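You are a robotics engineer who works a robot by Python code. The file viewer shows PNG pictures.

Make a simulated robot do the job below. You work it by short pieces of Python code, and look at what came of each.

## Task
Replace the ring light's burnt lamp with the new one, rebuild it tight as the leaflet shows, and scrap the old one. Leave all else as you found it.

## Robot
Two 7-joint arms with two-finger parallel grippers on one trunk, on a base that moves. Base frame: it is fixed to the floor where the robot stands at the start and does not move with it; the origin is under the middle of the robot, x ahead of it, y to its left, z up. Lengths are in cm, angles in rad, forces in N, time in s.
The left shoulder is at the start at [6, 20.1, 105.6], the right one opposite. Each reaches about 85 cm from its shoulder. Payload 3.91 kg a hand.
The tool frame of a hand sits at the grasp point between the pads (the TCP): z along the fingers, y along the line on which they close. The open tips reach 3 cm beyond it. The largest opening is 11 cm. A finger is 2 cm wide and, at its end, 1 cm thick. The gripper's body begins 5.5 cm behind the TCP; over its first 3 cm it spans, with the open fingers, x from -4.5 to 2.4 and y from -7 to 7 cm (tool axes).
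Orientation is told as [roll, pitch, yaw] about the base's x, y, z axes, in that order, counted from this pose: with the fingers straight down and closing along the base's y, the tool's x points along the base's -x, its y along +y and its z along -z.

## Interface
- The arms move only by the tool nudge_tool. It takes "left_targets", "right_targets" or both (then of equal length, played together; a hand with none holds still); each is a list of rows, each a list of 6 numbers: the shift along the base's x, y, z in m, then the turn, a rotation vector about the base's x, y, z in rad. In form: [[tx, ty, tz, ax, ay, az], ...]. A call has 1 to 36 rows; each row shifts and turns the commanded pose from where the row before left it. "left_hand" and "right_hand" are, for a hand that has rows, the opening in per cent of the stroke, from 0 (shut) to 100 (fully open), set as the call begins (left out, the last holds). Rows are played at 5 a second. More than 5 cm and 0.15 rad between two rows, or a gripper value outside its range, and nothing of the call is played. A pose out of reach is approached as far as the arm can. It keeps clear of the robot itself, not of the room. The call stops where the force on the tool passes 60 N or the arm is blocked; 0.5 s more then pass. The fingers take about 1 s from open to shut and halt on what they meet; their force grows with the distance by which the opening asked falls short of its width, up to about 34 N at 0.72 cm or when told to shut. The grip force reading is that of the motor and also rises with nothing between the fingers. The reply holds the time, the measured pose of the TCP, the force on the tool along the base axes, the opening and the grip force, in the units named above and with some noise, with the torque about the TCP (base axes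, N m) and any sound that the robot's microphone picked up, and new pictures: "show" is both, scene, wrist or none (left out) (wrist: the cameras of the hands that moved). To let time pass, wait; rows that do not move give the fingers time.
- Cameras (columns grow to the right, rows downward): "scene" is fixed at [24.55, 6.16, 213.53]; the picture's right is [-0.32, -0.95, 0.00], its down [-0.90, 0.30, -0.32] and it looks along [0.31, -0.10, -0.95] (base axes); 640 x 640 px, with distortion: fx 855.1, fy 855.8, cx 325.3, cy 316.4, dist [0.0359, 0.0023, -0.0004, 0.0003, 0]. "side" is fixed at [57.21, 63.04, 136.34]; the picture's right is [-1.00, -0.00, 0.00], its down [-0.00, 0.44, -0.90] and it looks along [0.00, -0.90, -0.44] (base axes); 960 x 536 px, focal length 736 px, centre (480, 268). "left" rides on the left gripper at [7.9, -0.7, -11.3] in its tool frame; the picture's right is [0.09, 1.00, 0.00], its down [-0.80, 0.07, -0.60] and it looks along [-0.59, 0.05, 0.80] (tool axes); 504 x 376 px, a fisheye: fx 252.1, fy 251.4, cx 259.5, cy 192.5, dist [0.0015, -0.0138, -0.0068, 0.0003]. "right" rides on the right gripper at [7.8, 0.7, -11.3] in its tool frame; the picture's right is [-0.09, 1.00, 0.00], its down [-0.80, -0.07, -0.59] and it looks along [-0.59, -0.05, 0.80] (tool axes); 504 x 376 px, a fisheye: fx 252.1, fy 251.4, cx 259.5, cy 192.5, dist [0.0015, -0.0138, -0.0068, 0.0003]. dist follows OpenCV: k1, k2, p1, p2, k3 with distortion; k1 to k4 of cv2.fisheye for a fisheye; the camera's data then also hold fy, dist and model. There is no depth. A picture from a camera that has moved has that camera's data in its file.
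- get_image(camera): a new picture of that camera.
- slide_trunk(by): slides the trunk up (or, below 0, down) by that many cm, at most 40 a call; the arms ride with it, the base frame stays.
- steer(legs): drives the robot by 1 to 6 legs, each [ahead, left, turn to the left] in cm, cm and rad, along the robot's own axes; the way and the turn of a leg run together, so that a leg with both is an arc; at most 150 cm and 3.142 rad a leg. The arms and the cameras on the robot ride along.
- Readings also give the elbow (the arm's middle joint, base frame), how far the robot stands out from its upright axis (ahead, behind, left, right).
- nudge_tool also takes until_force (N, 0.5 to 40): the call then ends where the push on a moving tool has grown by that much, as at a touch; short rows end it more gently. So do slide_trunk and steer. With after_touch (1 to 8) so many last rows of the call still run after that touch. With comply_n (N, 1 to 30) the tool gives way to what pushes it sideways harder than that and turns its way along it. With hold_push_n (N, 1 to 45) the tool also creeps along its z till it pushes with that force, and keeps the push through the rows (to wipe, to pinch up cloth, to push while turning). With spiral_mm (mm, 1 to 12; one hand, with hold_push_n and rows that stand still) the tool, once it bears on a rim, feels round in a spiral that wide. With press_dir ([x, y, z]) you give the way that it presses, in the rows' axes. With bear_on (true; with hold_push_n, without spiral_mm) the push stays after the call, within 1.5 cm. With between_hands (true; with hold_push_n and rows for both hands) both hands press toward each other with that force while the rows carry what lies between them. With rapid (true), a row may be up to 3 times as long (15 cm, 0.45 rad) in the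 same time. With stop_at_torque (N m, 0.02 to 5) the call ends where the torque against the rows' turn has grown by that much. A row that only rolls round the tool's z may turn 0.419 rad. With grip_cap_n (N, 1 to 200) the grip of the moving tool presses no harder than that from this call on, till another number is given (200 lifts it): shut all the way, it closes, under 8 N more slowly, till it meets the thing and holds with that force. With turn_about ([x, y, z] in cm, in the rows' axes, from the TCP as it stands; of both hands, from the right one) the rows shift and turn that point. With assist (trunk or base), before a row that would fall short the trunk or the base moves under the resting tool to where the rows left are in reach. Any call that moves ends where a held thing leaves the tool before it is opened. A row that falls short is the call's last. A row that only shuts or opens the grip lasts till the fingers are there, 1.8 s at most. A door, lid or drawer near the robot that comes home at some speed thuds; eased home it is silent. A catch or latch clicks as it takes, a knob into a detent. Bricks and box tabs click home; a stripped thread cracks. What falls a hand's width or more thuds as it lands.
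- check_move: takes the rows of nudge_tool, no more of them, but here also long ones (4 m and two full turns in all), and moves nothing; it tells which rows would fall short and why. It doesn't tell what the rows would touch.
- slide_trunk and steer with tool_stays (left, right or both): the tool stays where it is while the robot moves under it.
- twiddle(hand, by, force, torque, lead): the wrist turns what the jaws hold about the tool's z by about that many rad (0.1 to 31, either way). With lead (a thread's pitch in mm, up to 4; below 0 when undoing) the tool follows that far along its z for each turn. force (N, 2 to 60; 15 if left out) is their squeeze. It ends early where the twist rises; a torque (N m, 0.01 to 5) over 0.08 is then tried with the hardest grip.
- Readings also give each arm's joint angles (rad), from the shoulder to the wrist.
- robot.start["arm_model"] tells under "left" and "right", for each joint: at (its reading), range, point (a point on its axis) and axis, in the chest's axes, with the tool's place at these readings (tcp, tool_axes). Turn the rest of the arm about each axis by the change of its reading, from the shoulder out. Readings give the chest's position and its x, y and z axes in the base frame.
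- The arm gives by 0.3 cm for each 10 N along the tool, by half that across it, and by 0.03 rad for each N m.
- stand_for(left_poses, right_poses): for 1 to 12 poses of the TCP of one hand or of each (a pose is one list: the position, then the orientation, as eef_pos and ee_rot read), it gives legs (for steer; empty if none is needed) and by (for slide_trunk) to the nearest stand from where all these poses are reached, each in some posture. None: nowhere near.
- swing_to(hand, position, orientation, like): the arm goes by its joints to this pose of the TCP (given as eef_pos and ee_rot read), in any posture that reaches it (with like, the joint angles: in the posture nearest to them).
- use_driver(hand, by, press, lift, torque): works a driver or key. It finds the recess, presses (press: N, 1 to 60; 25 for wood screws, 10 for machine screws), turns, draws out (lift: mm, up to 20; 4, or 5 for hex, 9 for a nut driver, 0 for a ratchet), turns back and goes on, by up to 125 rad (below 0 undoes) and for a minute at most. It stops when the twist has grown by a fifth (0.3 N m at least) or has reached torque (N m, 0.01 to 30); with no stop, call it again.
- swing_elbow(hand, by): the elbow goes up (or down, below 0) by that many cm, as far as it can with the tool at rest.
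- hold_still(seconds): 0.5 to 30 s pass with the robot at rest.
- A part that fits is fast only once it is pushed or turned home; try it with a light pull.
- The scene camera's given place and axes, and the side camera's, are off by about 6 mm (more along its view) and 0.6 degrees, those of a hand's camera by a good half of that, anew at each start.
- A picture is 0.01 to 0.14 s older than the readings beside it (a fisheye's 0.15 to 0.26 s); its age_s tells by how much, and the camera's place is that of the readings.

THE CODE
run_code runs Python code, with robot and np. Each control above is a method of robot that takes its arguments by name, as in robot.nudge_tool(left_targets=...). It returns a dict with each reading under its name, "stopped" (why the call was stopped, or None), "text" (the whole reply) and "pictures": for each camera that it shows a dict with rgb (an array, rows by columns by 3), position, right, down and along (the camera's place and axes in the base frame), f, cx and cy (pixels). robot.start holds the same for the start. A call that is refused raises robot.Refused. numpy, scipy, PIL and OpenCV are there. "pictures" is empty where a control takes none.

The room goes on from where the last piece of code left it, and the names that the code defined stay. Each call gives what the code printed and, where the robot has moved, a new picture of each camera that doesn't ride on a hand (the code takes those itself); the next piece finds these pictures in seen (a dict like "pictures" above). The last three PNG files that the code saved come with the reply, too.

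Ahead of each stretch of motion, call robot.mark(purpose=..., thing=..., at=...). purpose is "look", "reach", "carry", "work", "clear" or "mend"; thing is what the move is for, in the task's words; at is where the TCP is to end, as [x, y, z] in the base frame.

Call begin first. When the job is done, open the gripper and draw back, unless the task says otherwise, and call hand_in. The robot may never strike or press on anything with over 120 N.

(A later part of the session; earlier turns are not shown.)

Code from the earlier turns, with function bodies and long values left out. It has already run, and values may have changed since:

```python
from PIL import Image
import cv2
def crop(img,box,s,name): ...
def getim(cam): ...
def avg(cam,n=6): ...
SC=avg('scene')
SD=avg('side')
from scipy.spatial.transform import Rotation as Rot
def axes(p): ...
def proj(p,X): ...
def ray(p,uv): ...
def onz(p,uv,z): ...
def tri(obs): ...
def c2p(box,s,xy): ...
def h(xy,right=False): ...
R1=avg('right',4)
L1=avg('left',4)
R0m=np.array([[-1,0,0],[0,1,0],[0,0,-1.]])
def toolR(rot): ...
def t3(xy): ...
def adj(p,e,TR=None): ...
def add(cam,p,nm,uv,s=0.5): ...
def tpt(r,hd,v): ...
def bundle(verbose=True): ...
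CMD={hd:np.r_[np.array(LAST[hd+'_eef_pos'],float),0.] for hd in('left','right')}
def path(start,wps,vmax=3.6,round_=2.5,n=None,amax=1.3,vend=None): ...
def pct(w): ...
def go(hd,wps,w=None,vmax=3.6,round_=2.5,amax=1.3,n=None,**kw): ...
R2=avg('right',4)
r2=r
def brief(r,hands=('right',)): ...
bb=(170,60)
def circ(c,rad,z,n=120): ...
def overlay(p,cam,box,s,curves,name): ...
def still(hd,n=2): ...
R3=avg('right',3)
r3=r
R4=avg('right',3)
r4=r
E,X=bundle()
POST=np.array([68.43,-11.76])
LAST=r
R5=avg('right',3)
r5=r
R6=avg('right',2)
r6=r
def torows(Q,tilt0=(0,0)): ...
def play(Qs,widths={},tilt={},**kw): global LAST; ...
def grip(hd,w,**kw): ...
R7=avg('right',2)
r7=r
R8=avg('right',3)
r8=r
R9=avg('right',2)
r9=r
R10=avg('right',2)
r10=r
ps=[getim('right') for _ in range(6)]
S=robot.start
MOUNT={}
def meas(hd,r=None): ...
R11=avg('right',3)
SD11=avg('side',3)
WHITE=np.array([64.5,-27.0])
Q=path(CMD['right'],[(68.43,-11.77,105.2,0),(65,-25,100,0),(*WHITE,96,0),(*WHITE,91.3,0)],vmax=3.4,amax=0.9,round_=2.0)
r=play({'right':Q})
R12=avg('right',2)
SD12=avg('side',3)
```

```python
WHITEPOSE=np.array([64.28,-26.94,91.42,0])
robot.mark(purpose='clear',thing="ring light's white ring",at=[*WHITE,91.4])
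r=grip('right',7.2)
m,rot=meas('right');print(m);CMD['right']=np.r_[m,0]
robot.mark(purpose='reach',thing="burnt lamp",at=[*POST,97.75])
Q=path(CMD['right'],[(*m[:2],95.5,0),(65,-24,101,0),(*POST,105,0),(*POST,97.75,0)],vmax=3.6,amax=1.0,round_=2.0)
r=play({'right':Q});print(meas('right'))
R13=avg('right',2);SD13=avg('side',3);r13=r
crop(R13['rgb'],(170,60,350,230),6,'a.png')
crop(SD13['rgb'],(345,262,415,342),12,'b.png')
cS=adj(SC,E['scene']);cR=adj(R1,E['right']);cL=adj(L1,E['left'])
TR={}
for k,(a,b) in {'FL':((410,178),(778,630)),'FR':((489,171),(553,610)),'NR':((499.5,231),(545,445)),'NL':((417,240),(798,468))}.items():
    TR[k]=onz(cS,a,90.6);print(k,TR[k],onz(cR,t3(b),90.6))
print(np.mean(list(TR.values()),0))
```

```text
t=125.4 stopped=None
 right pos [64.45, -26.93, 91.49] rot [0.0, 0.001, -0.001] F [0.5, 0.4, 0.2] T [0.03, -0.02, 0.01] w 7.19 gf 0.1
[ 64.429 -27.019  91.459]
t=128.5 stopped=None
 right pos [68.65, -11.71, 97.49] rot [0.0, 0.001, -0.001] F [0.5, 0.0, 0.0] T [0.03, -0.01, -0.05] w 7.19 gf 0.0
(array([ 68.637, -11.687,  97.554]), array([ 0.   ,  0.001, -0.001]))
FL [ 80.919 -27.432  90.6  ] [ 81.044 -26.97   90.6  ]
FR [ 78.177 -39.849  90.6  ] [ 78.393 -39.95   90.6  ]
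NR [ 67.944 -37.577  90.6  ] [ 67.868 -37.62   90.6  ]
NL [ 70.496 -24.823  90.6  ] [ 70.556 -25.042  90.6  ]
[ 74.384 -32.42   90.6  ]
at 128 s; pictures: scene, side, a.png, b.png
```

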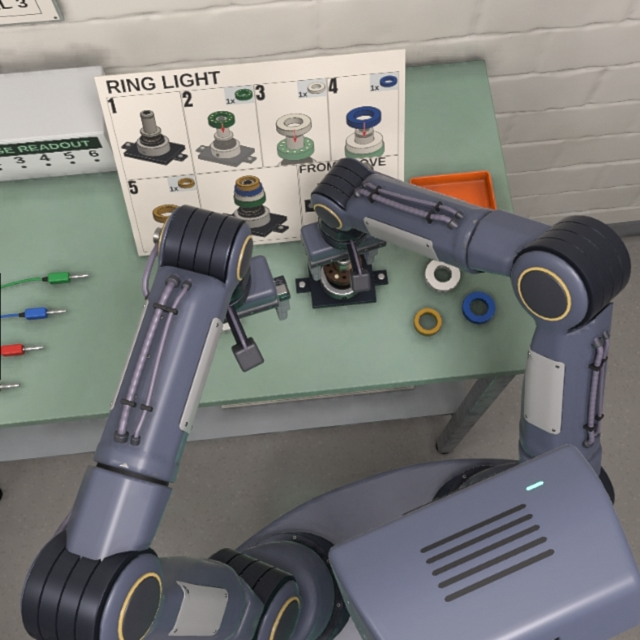

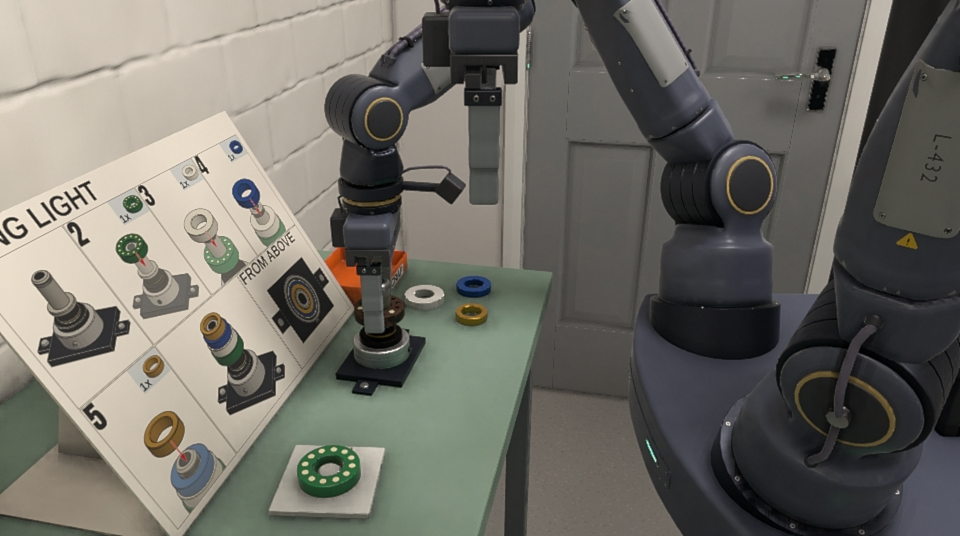

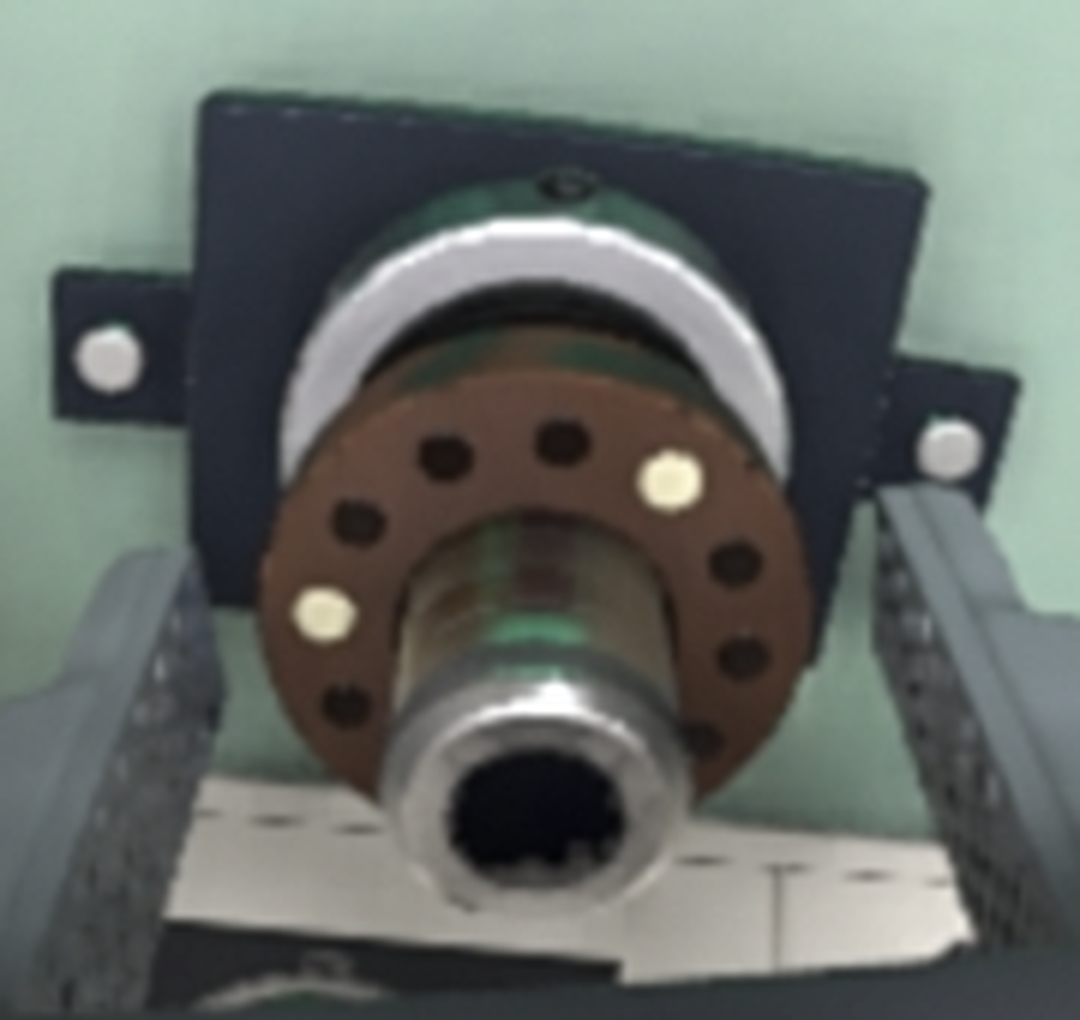

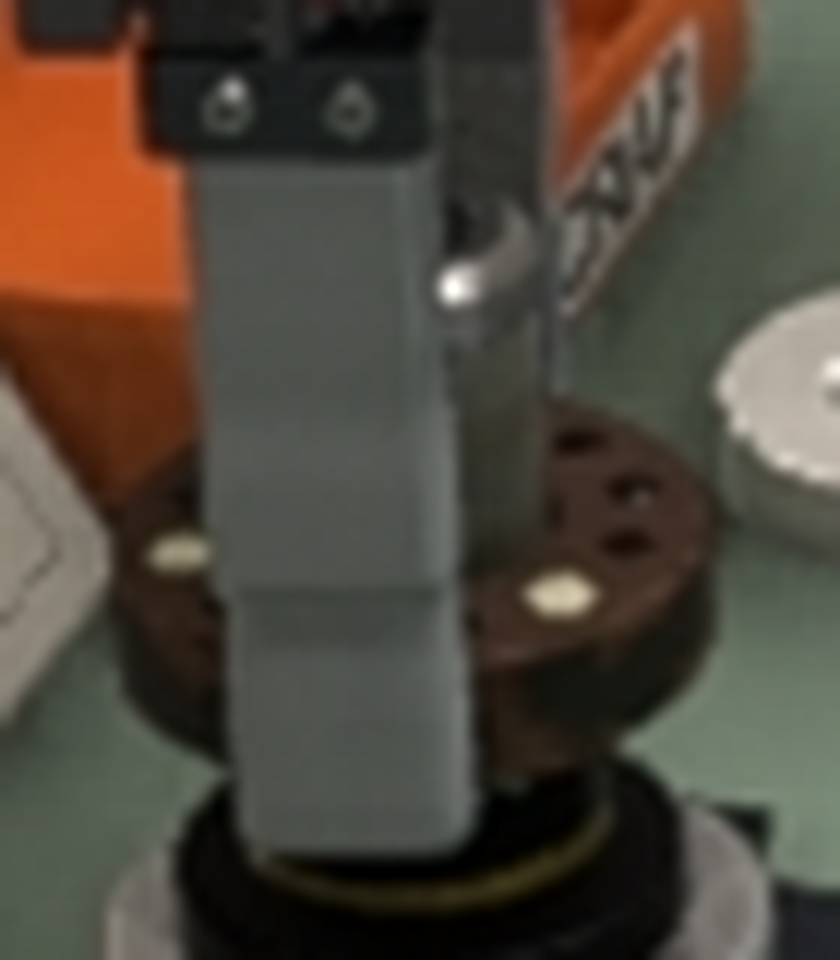

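```python
CMD['right']=np.array([68.6,-11.69,97.57,0])
robot.mark(purpose='reach',thing="burnt lamp",at=[*POST,97.75])
Q=np.array([CMD['right']]+[[68.47,-11.75,97.75,0]]*4)
r=play({'right':Q},{'right':0},grip_cap_n=18)
print(meas('right'))
R14=avg('right',3);SD14=avg('side',3);r14=r
crop(R14['rgb'],(170,60,350,230),6,'a.png')
crop(SD14['rgb'],(345,262,415,342),12,'b.png')
```

```text
t=129.8 stopped=None
 right pos [68.45, -11.8, 97.74] rot [-0.002, -0.005, -0.003] F [0.5, -0.1, 1.7] T [0.03, 0.02, -0.02] w 5.70 gf 16.8
(array([ 68.424, -11.761,  97.758]), array([-0.002, -0.005, -0.003]))
at 130 s; pictures: scene, side, a.png, b.png
```

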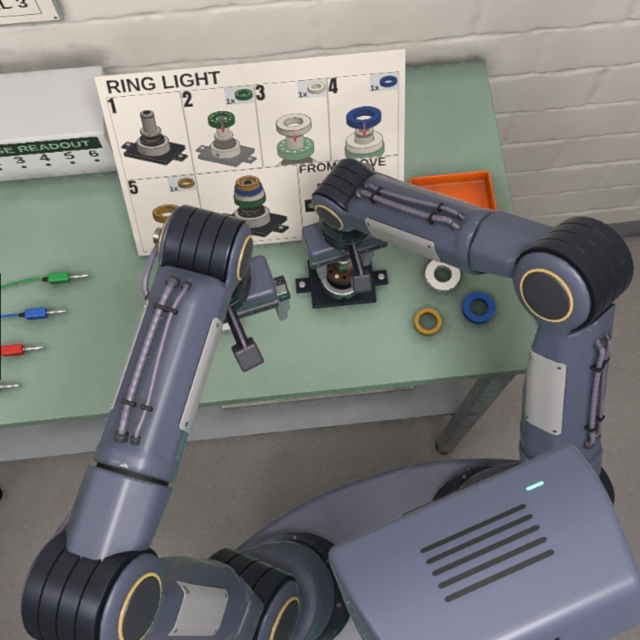

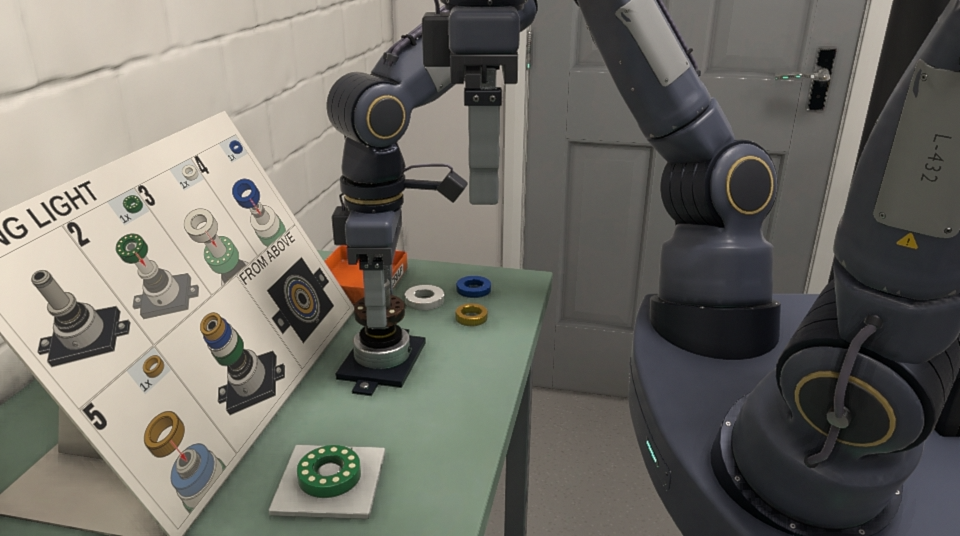

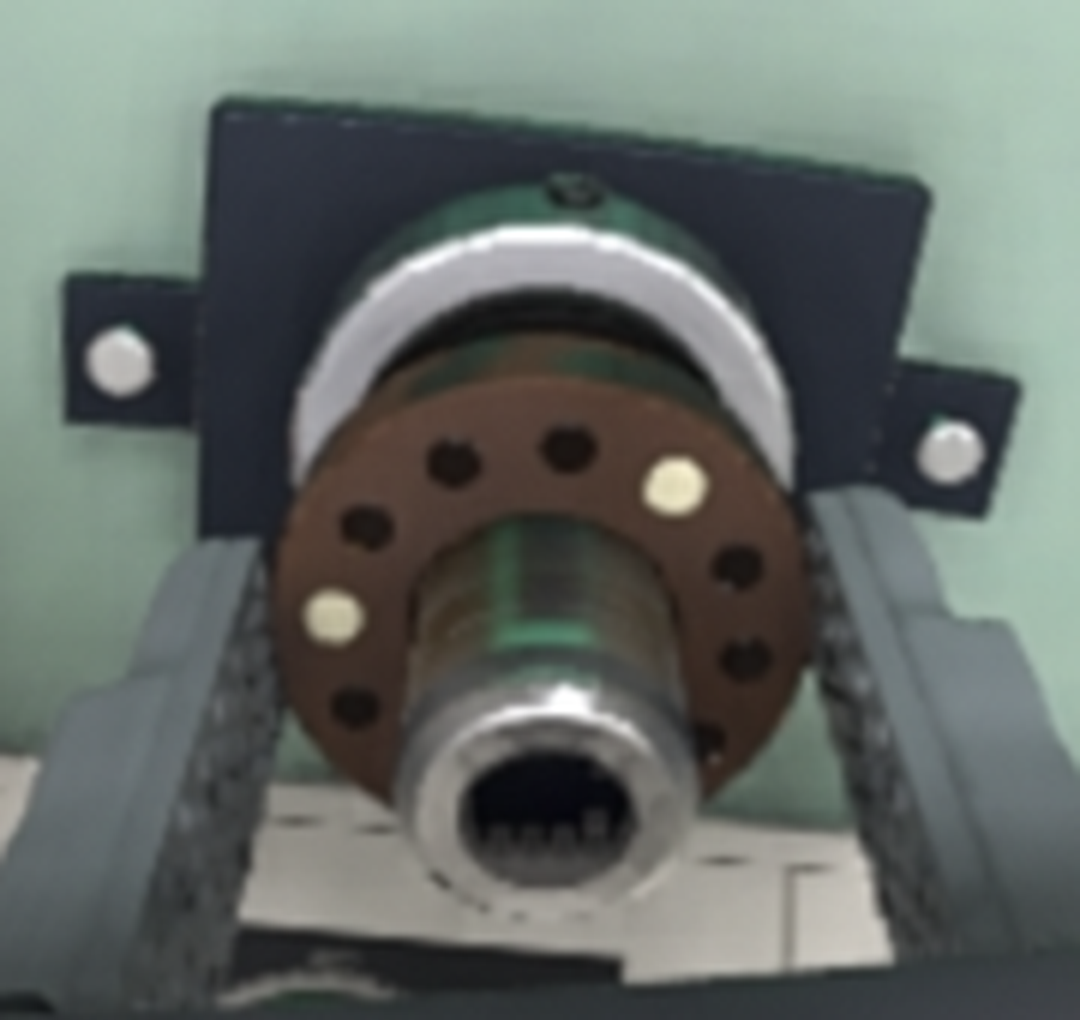

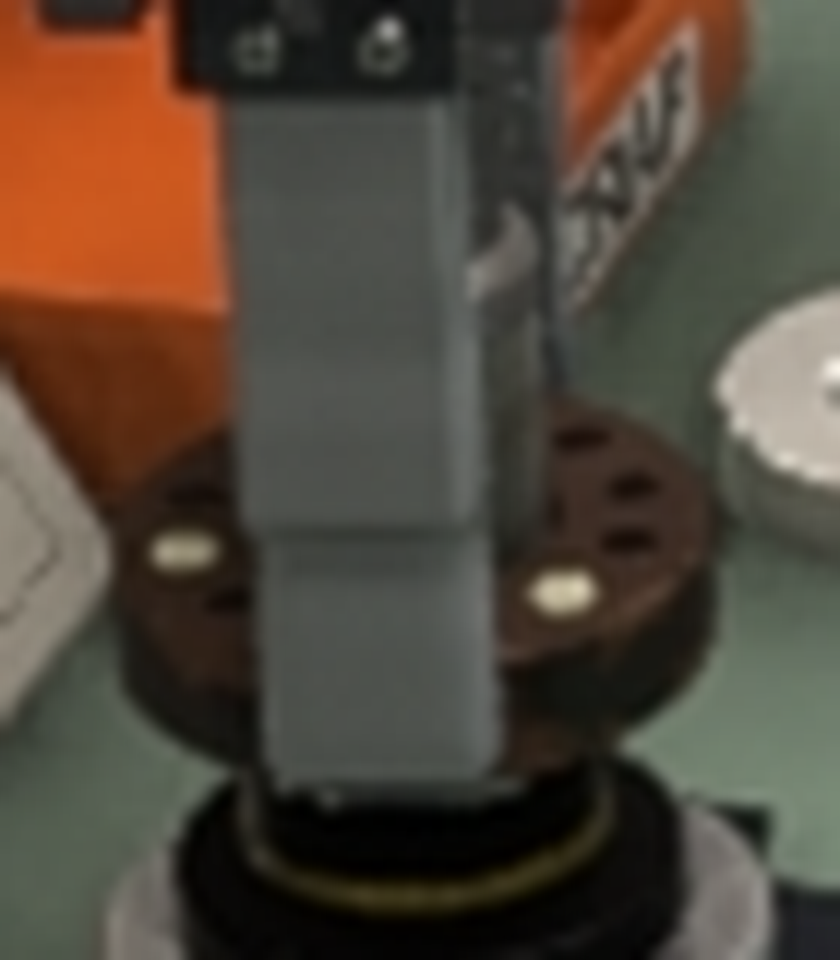

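```python
TRAY=np.array([73.6,-32.8])
CMD['right']=np.array([68.44,-11.76,97.76,0])
robot.mark(purpose='carry',thing="burnt lamp",at=[*TRAY,91.7])
Q=path(CMD['right'],[(68.44,-11.76,105.3,0),(72.6,-30.5,101,-0.2),(*TRAY,97.5,-0.2),(*TRAY,92.4,-0.2)],vmax=3.4,amax=0.85,round_=2.0)
print(Q[:7]);print(robot.check_move(right_targets=torows(Q))['text'])
r=play({'right':Q},tilt={'right':(-0.001,-0.003)})
r=go('right',[(*TRAY,91.2,-0.2)],n=4,until_force=2.5)
R15=avg('right',2);SD15=avg('side',3);r15=r
crop(R15['rgb'],(120,20,400,230),4,'a.png')
crop(SD15['rgb'],(300,220,480,370),7,'b.png')
```

```text
[[ 68.44  -11.76   97.76    0.   ]
 [ 68.44  -11.76   98.237   0.   ]
 [ 68.44  -11.76   99.51    0.   ]
 [ 68.44  -11.76  101.577   0.   ]
 [ 68.49  -11.987 104.401  -0.002]
 [ 69.105 -14.755 104.613  -0.032]
 [ 69.752 -17.67  103.944  -0.063]]
every row is in reach
t=133.3 stopped=None
 right pos [73.37, -32.83, 92.51] rot [-0.002, 0.003, -0.201] F [0.1, 0.6, -0.1] T [-0.01, 0.0, 0.01] w 5.70 gf 16.3
t=134.5 stopped=stopped in row 3 (right hand): the force on the tool changed by as much as was asked; the commanded pose now lies on the row's line, as far along as the tool got
 right pos [73.42, -32.88, 92.02] rot [-0.002, 0.001, -0.201] F [-0.2, 0.6, -0.6] T [-0.01, 0.02, 0.01] w 5.70 gf 16.1
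at 135 s; pictures: scene, side, a.png, b.png
```

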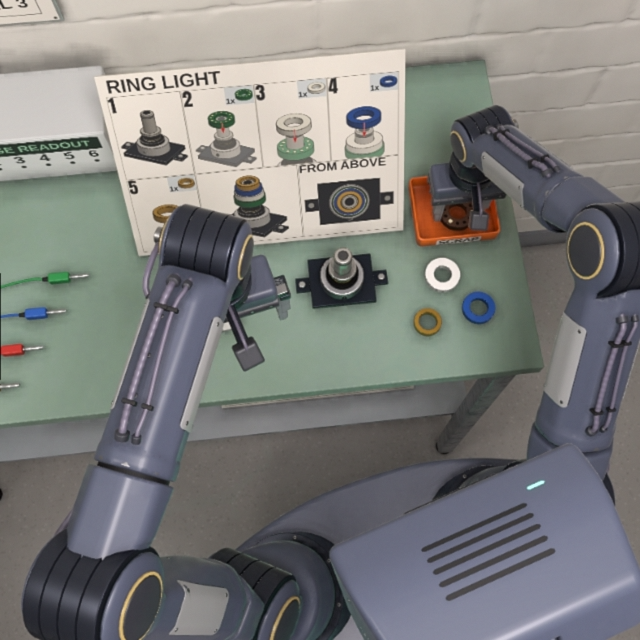

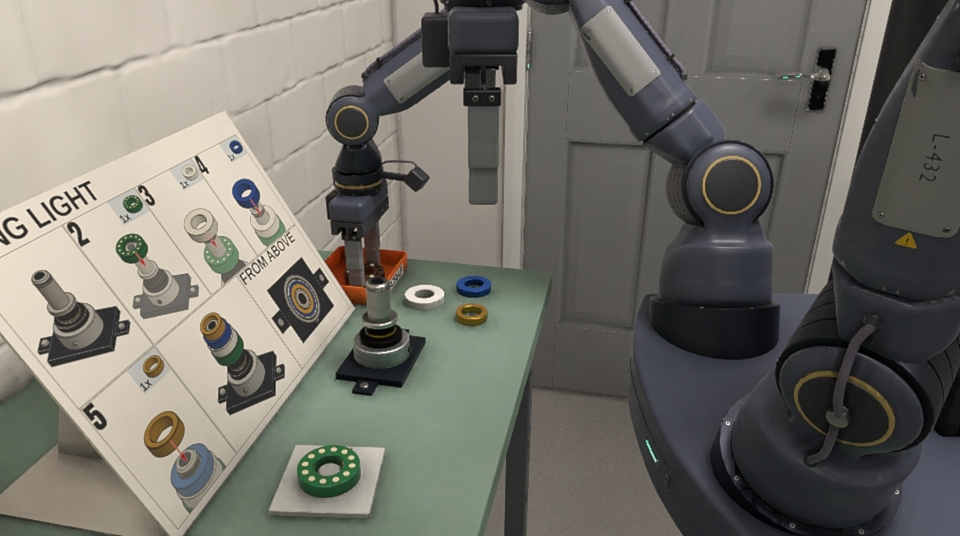

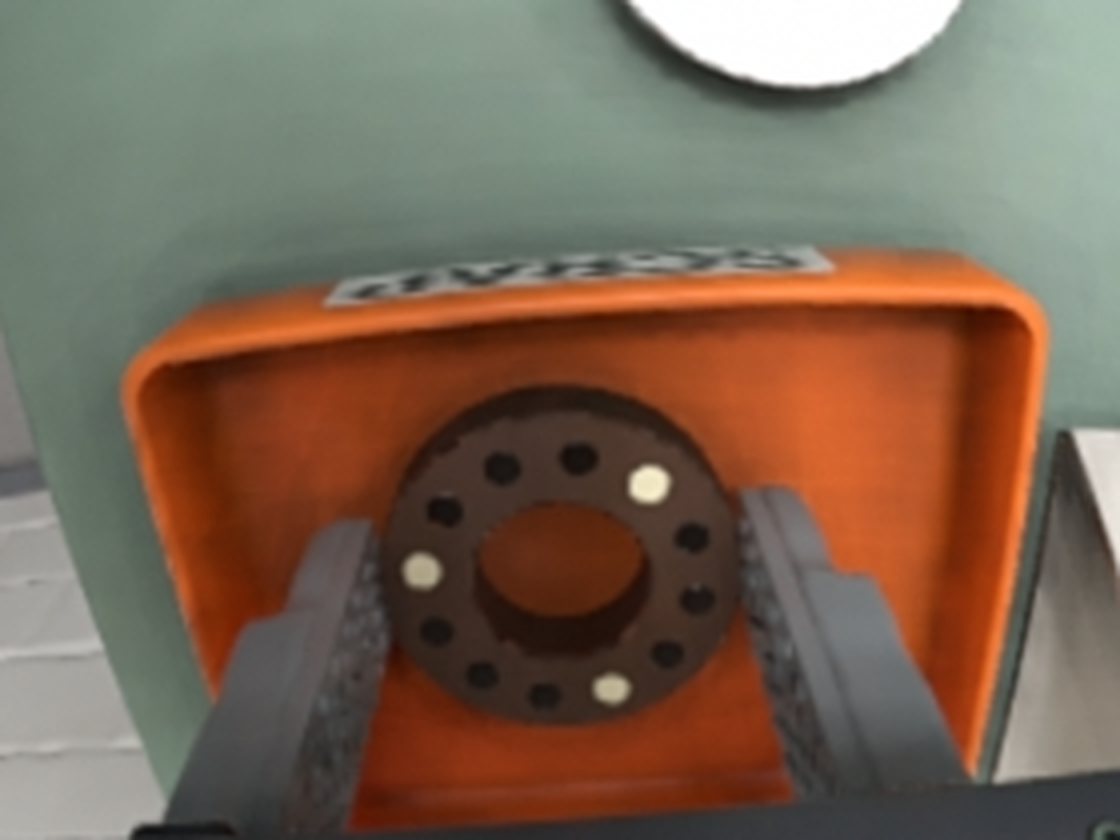

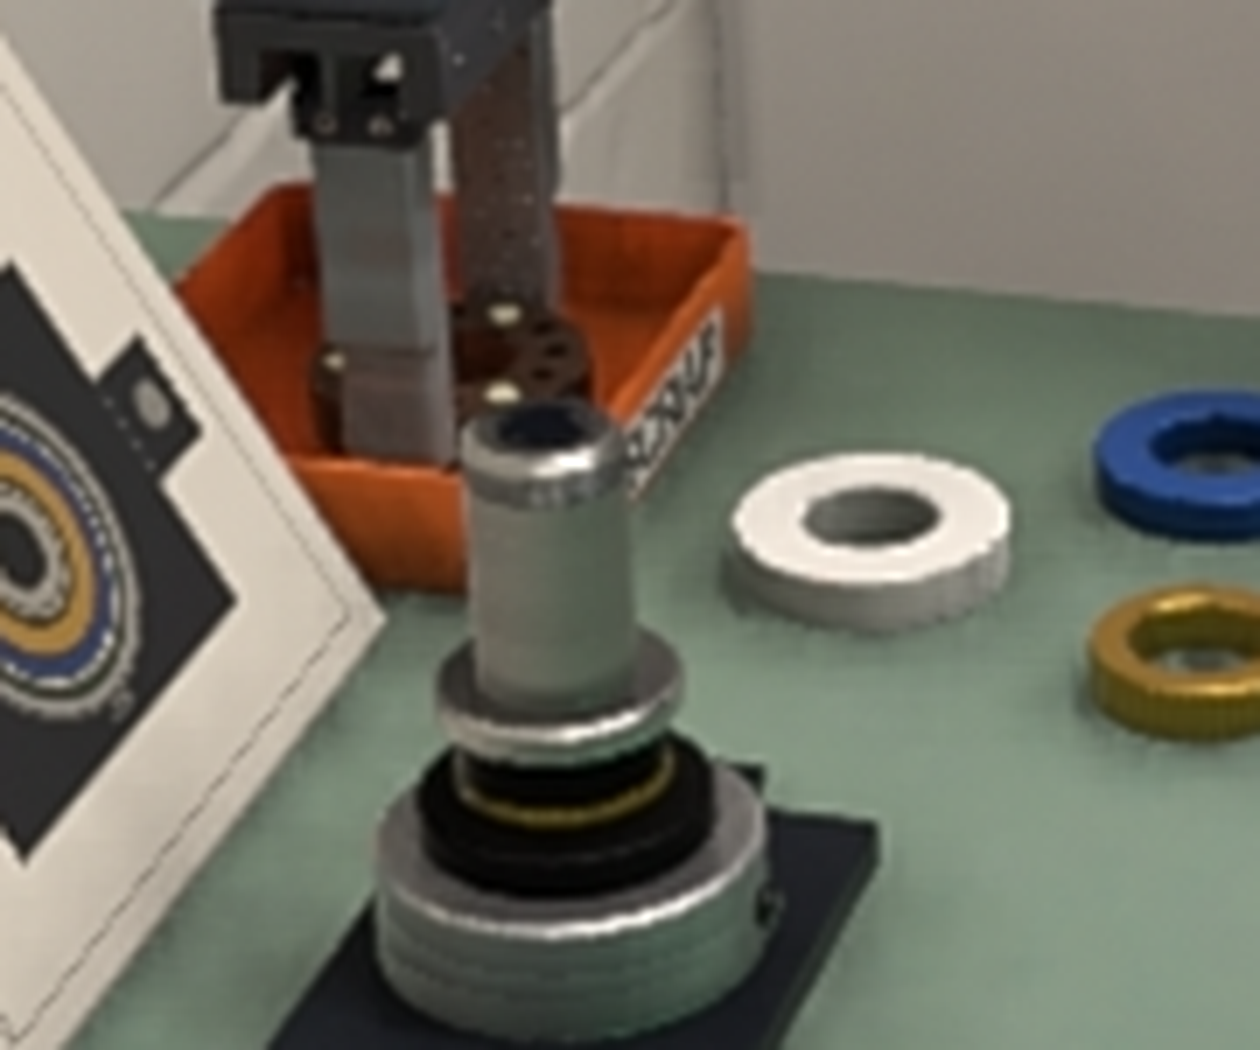

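```python
robot.mark(purpose='clear',thing="burnt lamp",at=[70.5,-32.5,98])
r=grip('right',6.8)
m,_=meas('right');CMD['right']=np.r_[m,-0.2]
m,rot=meas('left');print(m,rot);CMD['left']=np.r_[m,0]
NEW=np.array([70.79,9.2])
QR=path(CMD['right'],[(*CMD['right'][:2],96.5,-0.2),(70.5,-32.5,98,-0.1)],vmax=2.5,amax=0.8)
QL=path(CMD['left'],[(*NEW,100,0),(*NEW,95.3,0)],vmax=3.8,amax=1.2,round_=3)
print(robot.check_move(left_targets=torows(QL))['text'])
robot.mark(purpose='reach',thing="new lamp",at=[*NEW,92.2])
r=play({'left':QL,'right':QR},{'left':7.4})
print(meas('left'))
L16=avg('left',3);SD16=avg('side',3);r16=r
crop(L16['rgb'],(170,60,350,230),6,'a.png')
crop(SD16['rgb'],(255,390,400,530),8,'b.png')
```

```text
t=135.3 stopped=None
 right pos [73.41, -32.87, 92.04] rot [-0.002, 0.003, -0.201] F [0.7, -0.2, -0.3] T [0.01, 0.0, -0.02] w 6.80 gf 0.0
[ 56.65   6.27 120.25] [0.001 0.001 0.001]
every row is in reach
t=138.9 stopped=None
 left pos [70.67, 9.37, 95.33] rot [0.003, 0.003, 0.001] F [-0.6, 0.0, -0.1] T [0.0, -0.02, 0.02] w 7.40 gf 0.1
 right pos [70.57, -32.37, 98.05] rot [0.001, 0.003, -0.101] F [-0.3, 0.5, 0.5] T [0.01, -0.04, -0.01] w 6.80 gf 0.1
(array([70.822,  9.39 , 95.345]), array([0.003, 0.003, 0.001]))
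at 139 s; pictures: scene, side, a.png, b.png
```

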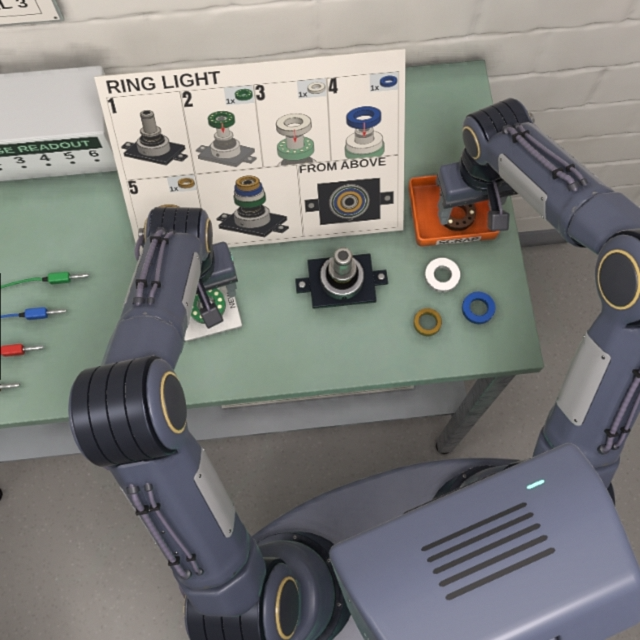

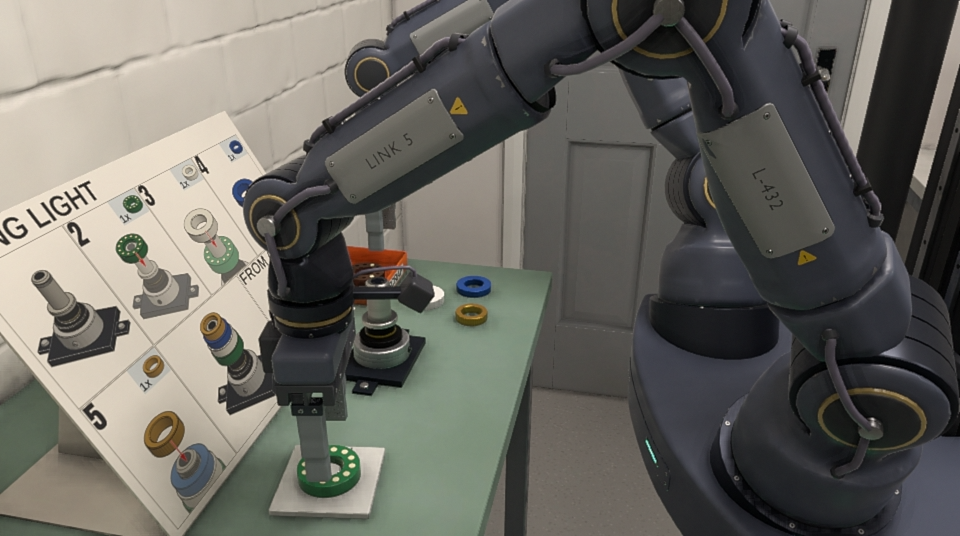

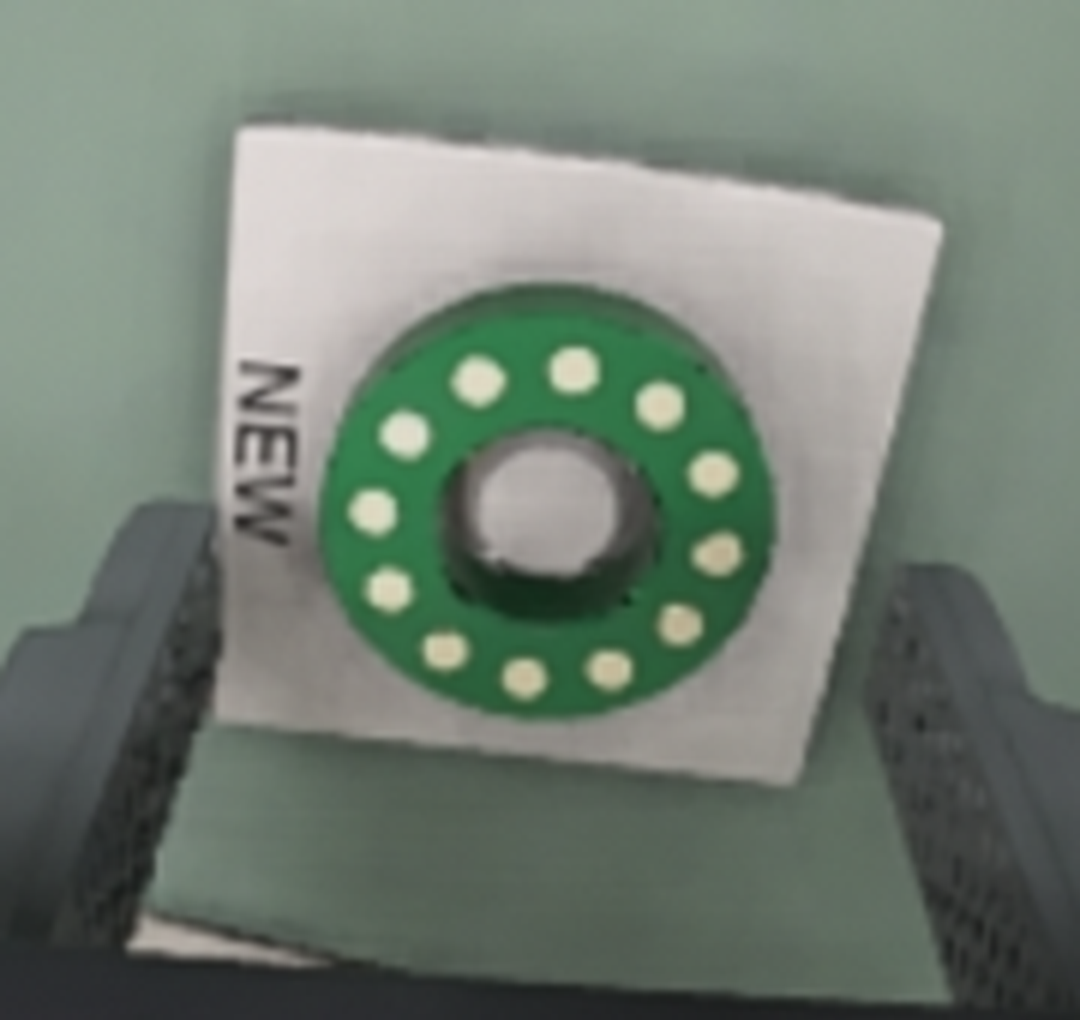

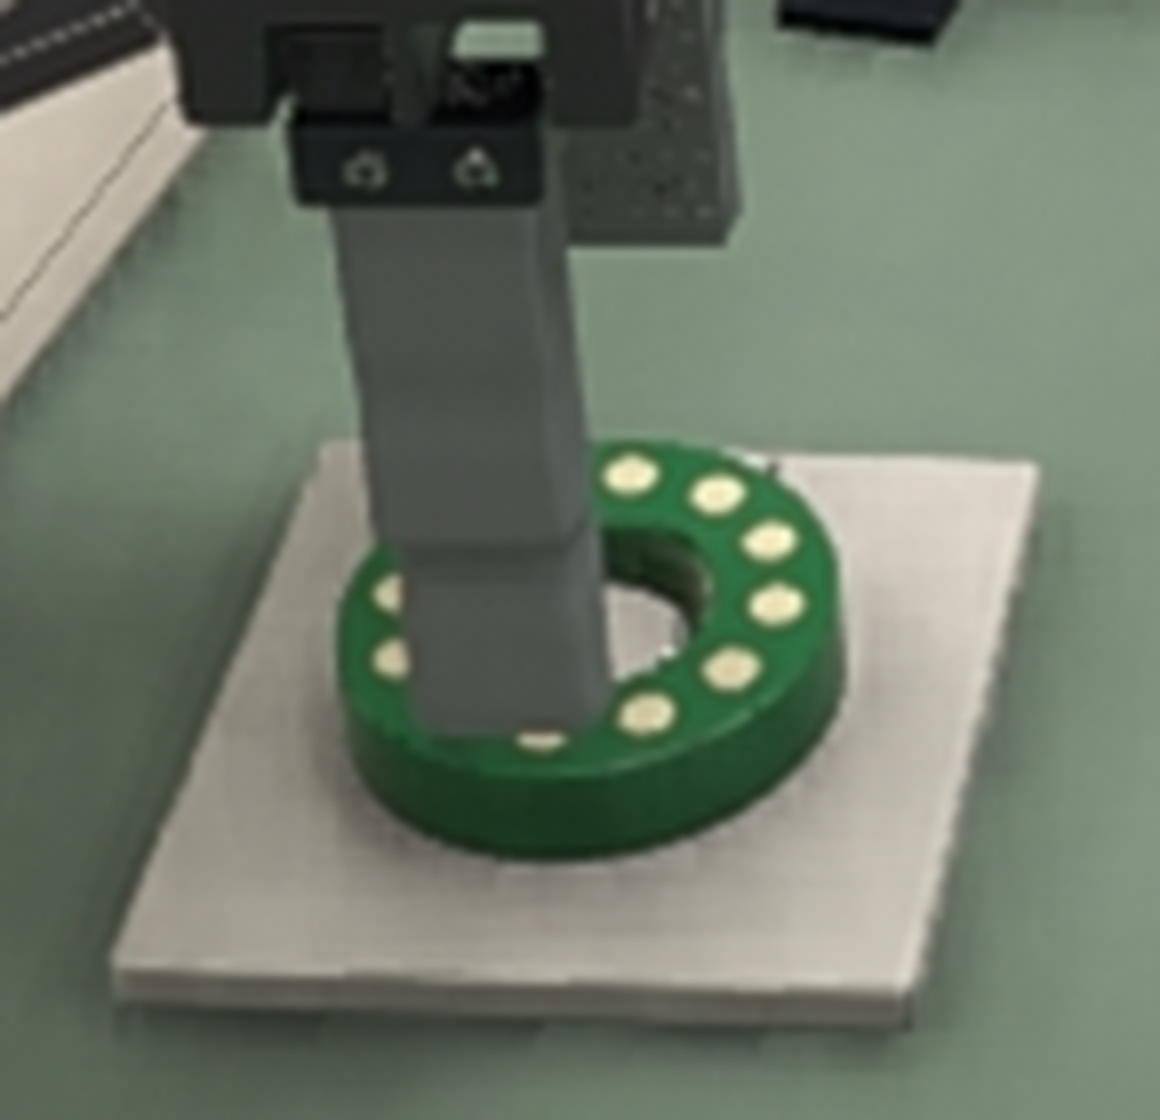

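```python
def leds(p,box,thr=200):
    im=p['rgb'][box[1]:box[3],box[0]:box[2]].astype(float)
    big=cv2.resize(im,None,fx=6,fy=6,interpolation=cv2.INTER_CUBIC)
    green=((big[...,1]-big[...,0])>35)&((big[...,1]-big[...,2])>20)
    n,lab,st,cen=cv2.connectedComponentsWithStats((~green).astype(np.uint8))
    out=[(cen[i]+0.5)/6-0.5+np.array(box[:2]) for i in range(1,n) if 150<st[i,4]<6000 and big[lab==i].mean()>130 and st[i,4]>0.6*st[i,2]*st[i,3]]
    return np.array(out)
def fitc(P):
    A=np.c_[2*P[:,:2],np.ones(len(P))];s=np.linalg.lstsq(A,(P[:,:2]**2).sum(1),rcond=None)[0];rad=np.sqrt(s[2]+s[0]**2+s[1]**2)
    return s[:2],rad,np.std(np.linalg.norm(P[:,:2]-s[:2],axis=1))
U=leds(L16,(215,100,305,185));print(len(U))
cL=adj(L16,E['left']);c,rad,sd=fitc(np.array([onz(cL,u,90.35) for u in U]));print(c,rad,sd)
uvc=proj(cL,[*c,90.35])[0];print(uvc,(uvc+.5-np.array(bb))*6)
US=leds(SD,(290,438,368,500));cD=adj(SD,E['side']);print(len(US),fitc(np.array([onz(cD,u,90.35) for u in US])))
add('left',L16,'lamp top',uvc,0.4)
for k,uv in {'card NR':(237,130),'card NL':(943,223),'card FL':(796,785),'card FR':(213,722)}.items(): add('left',L16,k,c2p(bb,6,uv),0.6)
m16=meas('left')[0];rr=dict(r16);rr['left_eef_pos']=m16
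add('side',SD16,tpt(rr,'left',(0,3.7+.6,3)),c2p((255,390),8,(503,735)),0.8)
add('side',SD16,tpt(rr,'left',(0.95,-3.8,3)),c2p((255,390),8,(724,245)),1.0)
add('left',L16,tpt(rr,'left',(0.95,-3.8,2.93)),c2p(bb,6,(215,508)),1.0)
add('left',L16,tpt(rr,'left',(0.95,3.8,2.93)),c2p(bb,6,(897,568)),1.0)
for p,d in ((R8,{'screw R':(148,300),'screw L':(908,381),'post top':(538,659)}),(R11,{'screw R':(139,329),'screw L':(932,419),'post top':(544,736)}),(R14,{'screw R':(120,362),'screw L':(950,452),'post top':(547,818)})):
    for k,uv in d.items(): add('right',p,k,c2p(bb,6,uv),1.0)
E,X=bundle()
print(m16)
```

```text
11
[71.098  9.308] 2.2123767826764085 0.004984059280848724
[260.84  148.271] [548.042 532.627]
10 (array([70.833,  9.108]), np.float64(2.1881517743256995), np.float64(0.005564214209279838))
scene [0.115 0.222 0.065] [-0.516  0.2   -0.323]
side [ 0.196 -0.312  0.107] [0.026 0.362 0.032]
left [-0.109 -0.149 -1.191] [-0.384 -0.128 -0.105]
right [-0.175  0.144 -0.207] [-0.068  0.413  0.311]
card FL [75.462 13.581 89.009] [0.067 0.066 0.099]
card FR [75.09   4.685 88.972] [0.06  0.062 0.1  ]
card NL [66.579 13.952 88.964] [0.055 0.062 0.092]
card NR [66.245  5.07  88.867] [0.05  0.059 0.097]
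lamp top [70.867  9.319 90.375] [0.055 0.055 0.095]
leaf BL [81.996 17.069 89.173] [0.136 0.115 0.184]
leaf BR [ 73.65  -23.738  88.714] [0.113 0.107 0.187]
plate far-left [73.313 -7.771 88.963] [0.048 0.05  0.102]
plate far-right [ 71.288 -17.395  88.893] [0.06  0.057 0.169]
plate near-left [65.604 -6.096 89.003] [0.047 0.049 0.095]
plate near-right [ 63.603 -15.733  88.94 ] [0.043 0.061 0.11 ]
post top [ 68.431 -11.718  98.924] [0.023 0.023 0.08 ]
screw L [69.744 -5.676 88.898] [0.034 0.035 0.089]
screw R [ 67.151 -17.758  88.887] [0.035 0.047 0.129]
table NR [ 45.971 -36.435  87.79 ] [0.124 0.188 0.296]
res scene plate near-left [0.125 0.829]
res scene table NR [ 1.215 -2.252]
res side [ 56.775  12.243 117.326] [-1.793 -0.384]
res side [ 60.499 -19.353 109.564] [-0.39  -0.526]
res right screw L [0.464 0.863]
res right post top [1.293 1.052]
res side [ 68.477  -8.353 101.286] [ 0.865 -0.663]
res right [ 67.534 -15.004 101.366] [ 1.633 -0.739]
res right [ 67.528  -8.804 101.36 ] [-2.085 -1.173]
res right screw R [-0.75  -0.122]
res side [70.809 13.699 92.358] [ 0.201 -0.282]
res side [69.867  5.598 92.336] [-1.025  2.412]
res left [69.867  5.597 92.406] [1.499 0.592]
res left [69.86  13.197 92.429] [-0.568 -0.296]
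res right post top [ 0.802 -2.582]
[70.822  9.39  95.345]
at 139 s; pictures: none, as the robot has not moved
```

```python
NEW=np.array([70.88,9.32]);CMD['left']=np.r_[m16,0]
robot.mark(purpose='reach',thing="new lamp",at=[*NEW,92.25])
r=play({'left':path(CMD['left'],[(*NEW,92.27,0)],amax=0.8)},{'left':6.9},tilt={'left':(0.002,0.002)})
print(meas('left'))
r=grip('left',0,grip_cap_n=18)
m17=meas('left')[0];print(m17)
L17=avg('left',3);SD17=avg('side',3);r17=r
crop(L17['rgb'],(170,60,350,230),6,'a.png')
crop(SD17['rgb'],(255,390,400,530),8,'b.png')
```

```text
t=140.3 stopped=None
 left pos [70.8, 9.38, 92.34] rot [0.001, -0.001, 0.001] F [0.2, 0.3, 0.6] T [0.01, -0.02, -0.03] w 6.90 gf 0.0
(array([70.779,  9.339, 92.297]), array([ 0.001, -0.001,  0.001]))
t=141.6 stopped=None
 left pos [70.81, 9.38, 92.34] rot [0.003, 0.001, -0.001] F [0.7, -0.2, 0.0] T [-0.04, 0.0, -0.02] w 5.70 gf 16.1
[70.817  9.377 92.284]
at 142 s; pictures: scene, side, a.png, b.png
```

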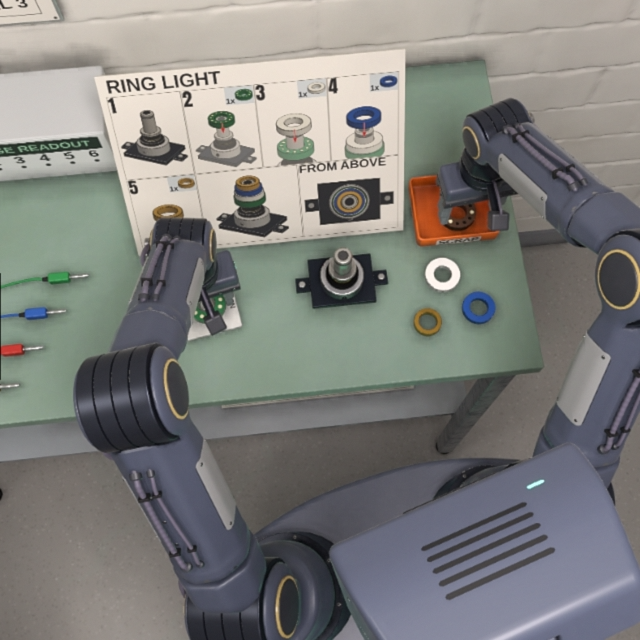

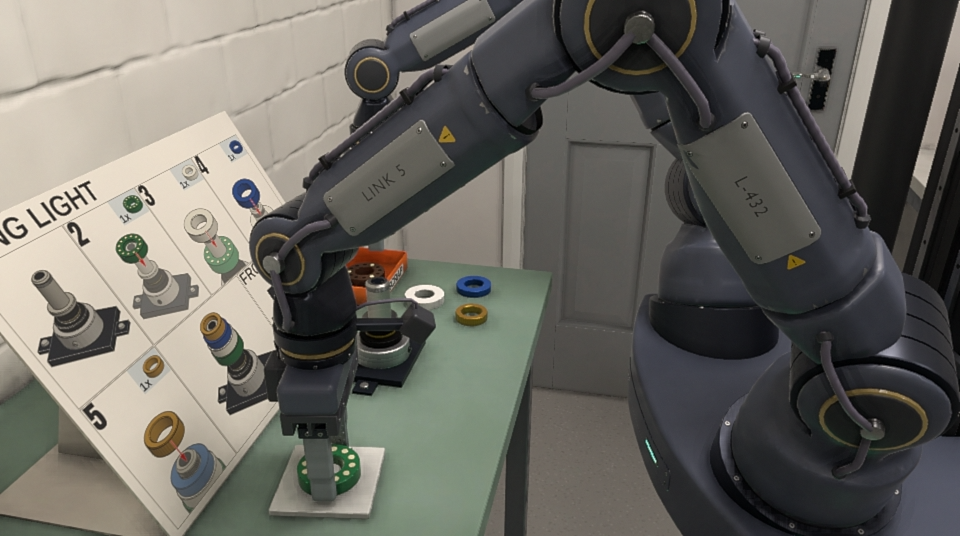

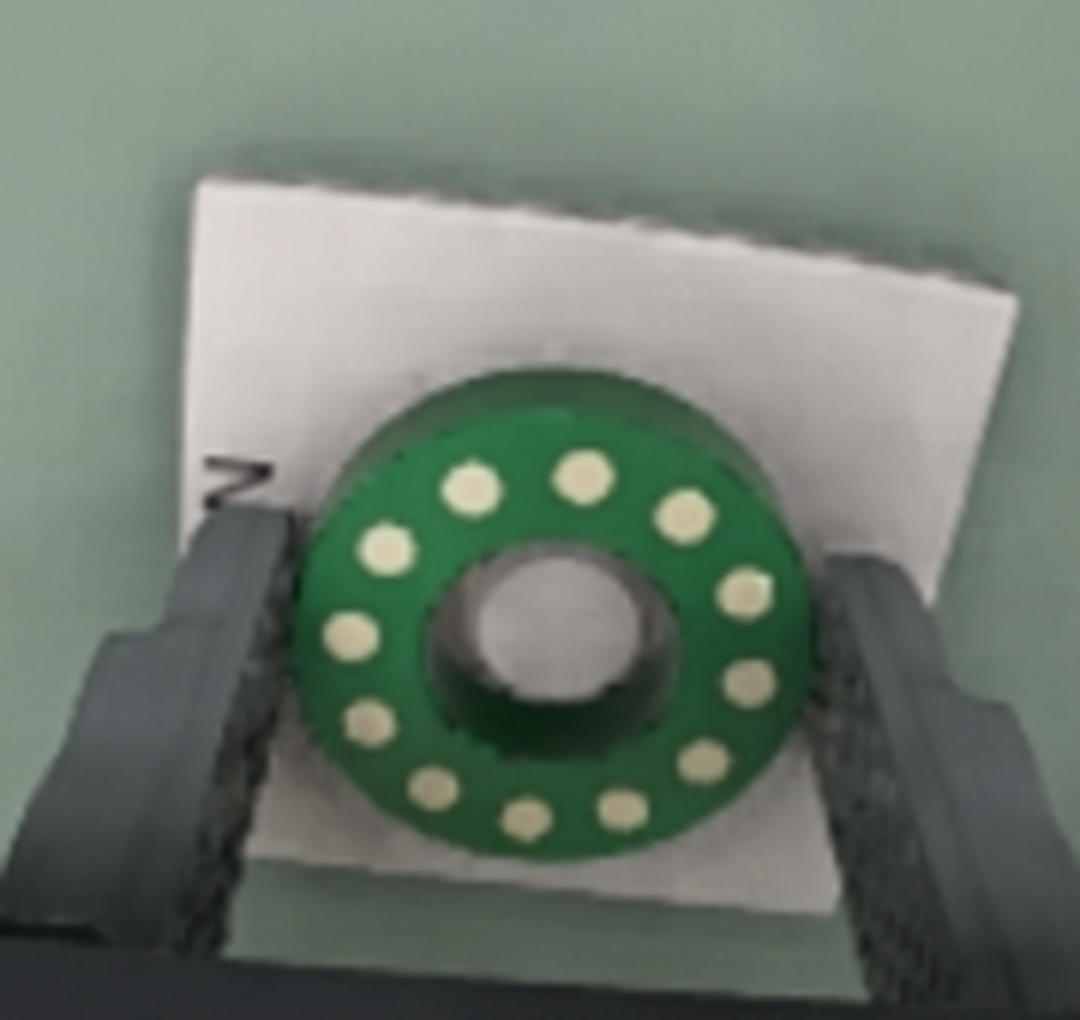

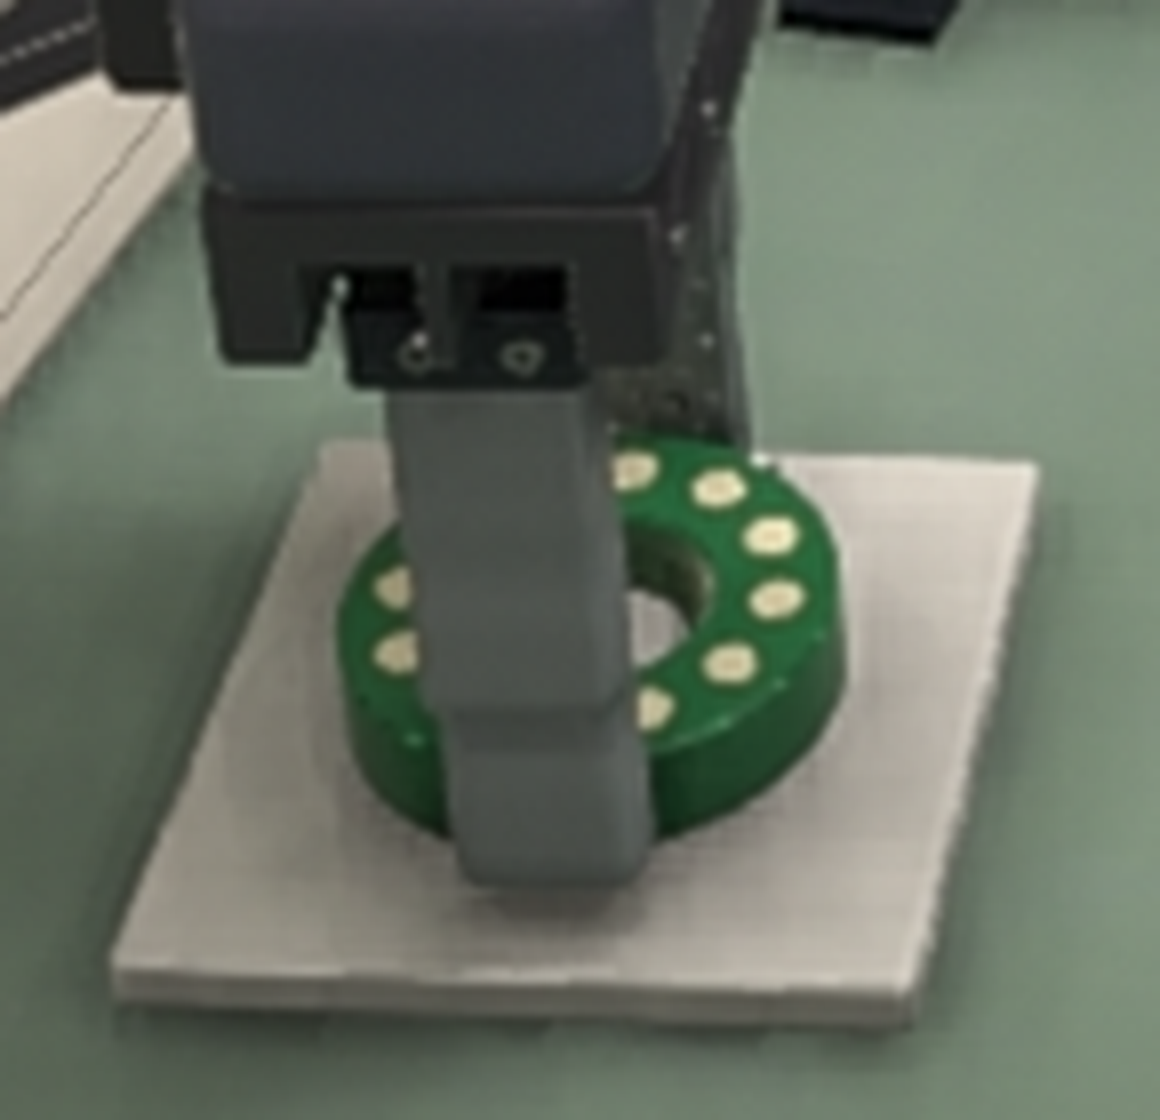

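```python
CMD['left']=np.r_[m17,0]
robot.mark(purpose='carry',thing="new lamp",at=[*POST,97.8])
Q=path(CMD['left'],[(*m17[:2],97,0),(70,2,103.5,0),(68.42,-11.75,104.8,0),(68.42,-11.75,102.65,0)],vmax=3.6,amax=1.0,round_=2.5)
print(robot.check_move(left_targets=torows(Q))['text'])
r=play({'left':Q})
m18=meas('left')[0];print(m18)
L18=avg('left',4);SD18=avg('side',4);r18=r
crop(L18['rgb'],(200,100,320,220),9,'a.png')
crop(SD18['rgb'],(340,245,420,335),12,'b.png')
R18=getim('right');Image.fromarray(R18['rgb']).resize((1008,752),Image.LANCZOS).save('c.png')
```

```text
every row is in reach
t=144.8 stopped=None
 left pos [68.4, -11.95, 102.7] rot [0.003, 0.001, 0.001] F [0.4, 0.1, -0.7] T [-0.02, 0.0, 0.01] w 5.71 gf 16.3
[ 68.409 -11.986 102.672]
at 145 s; pictures: scene, side, a.png, b.png, c.png
```

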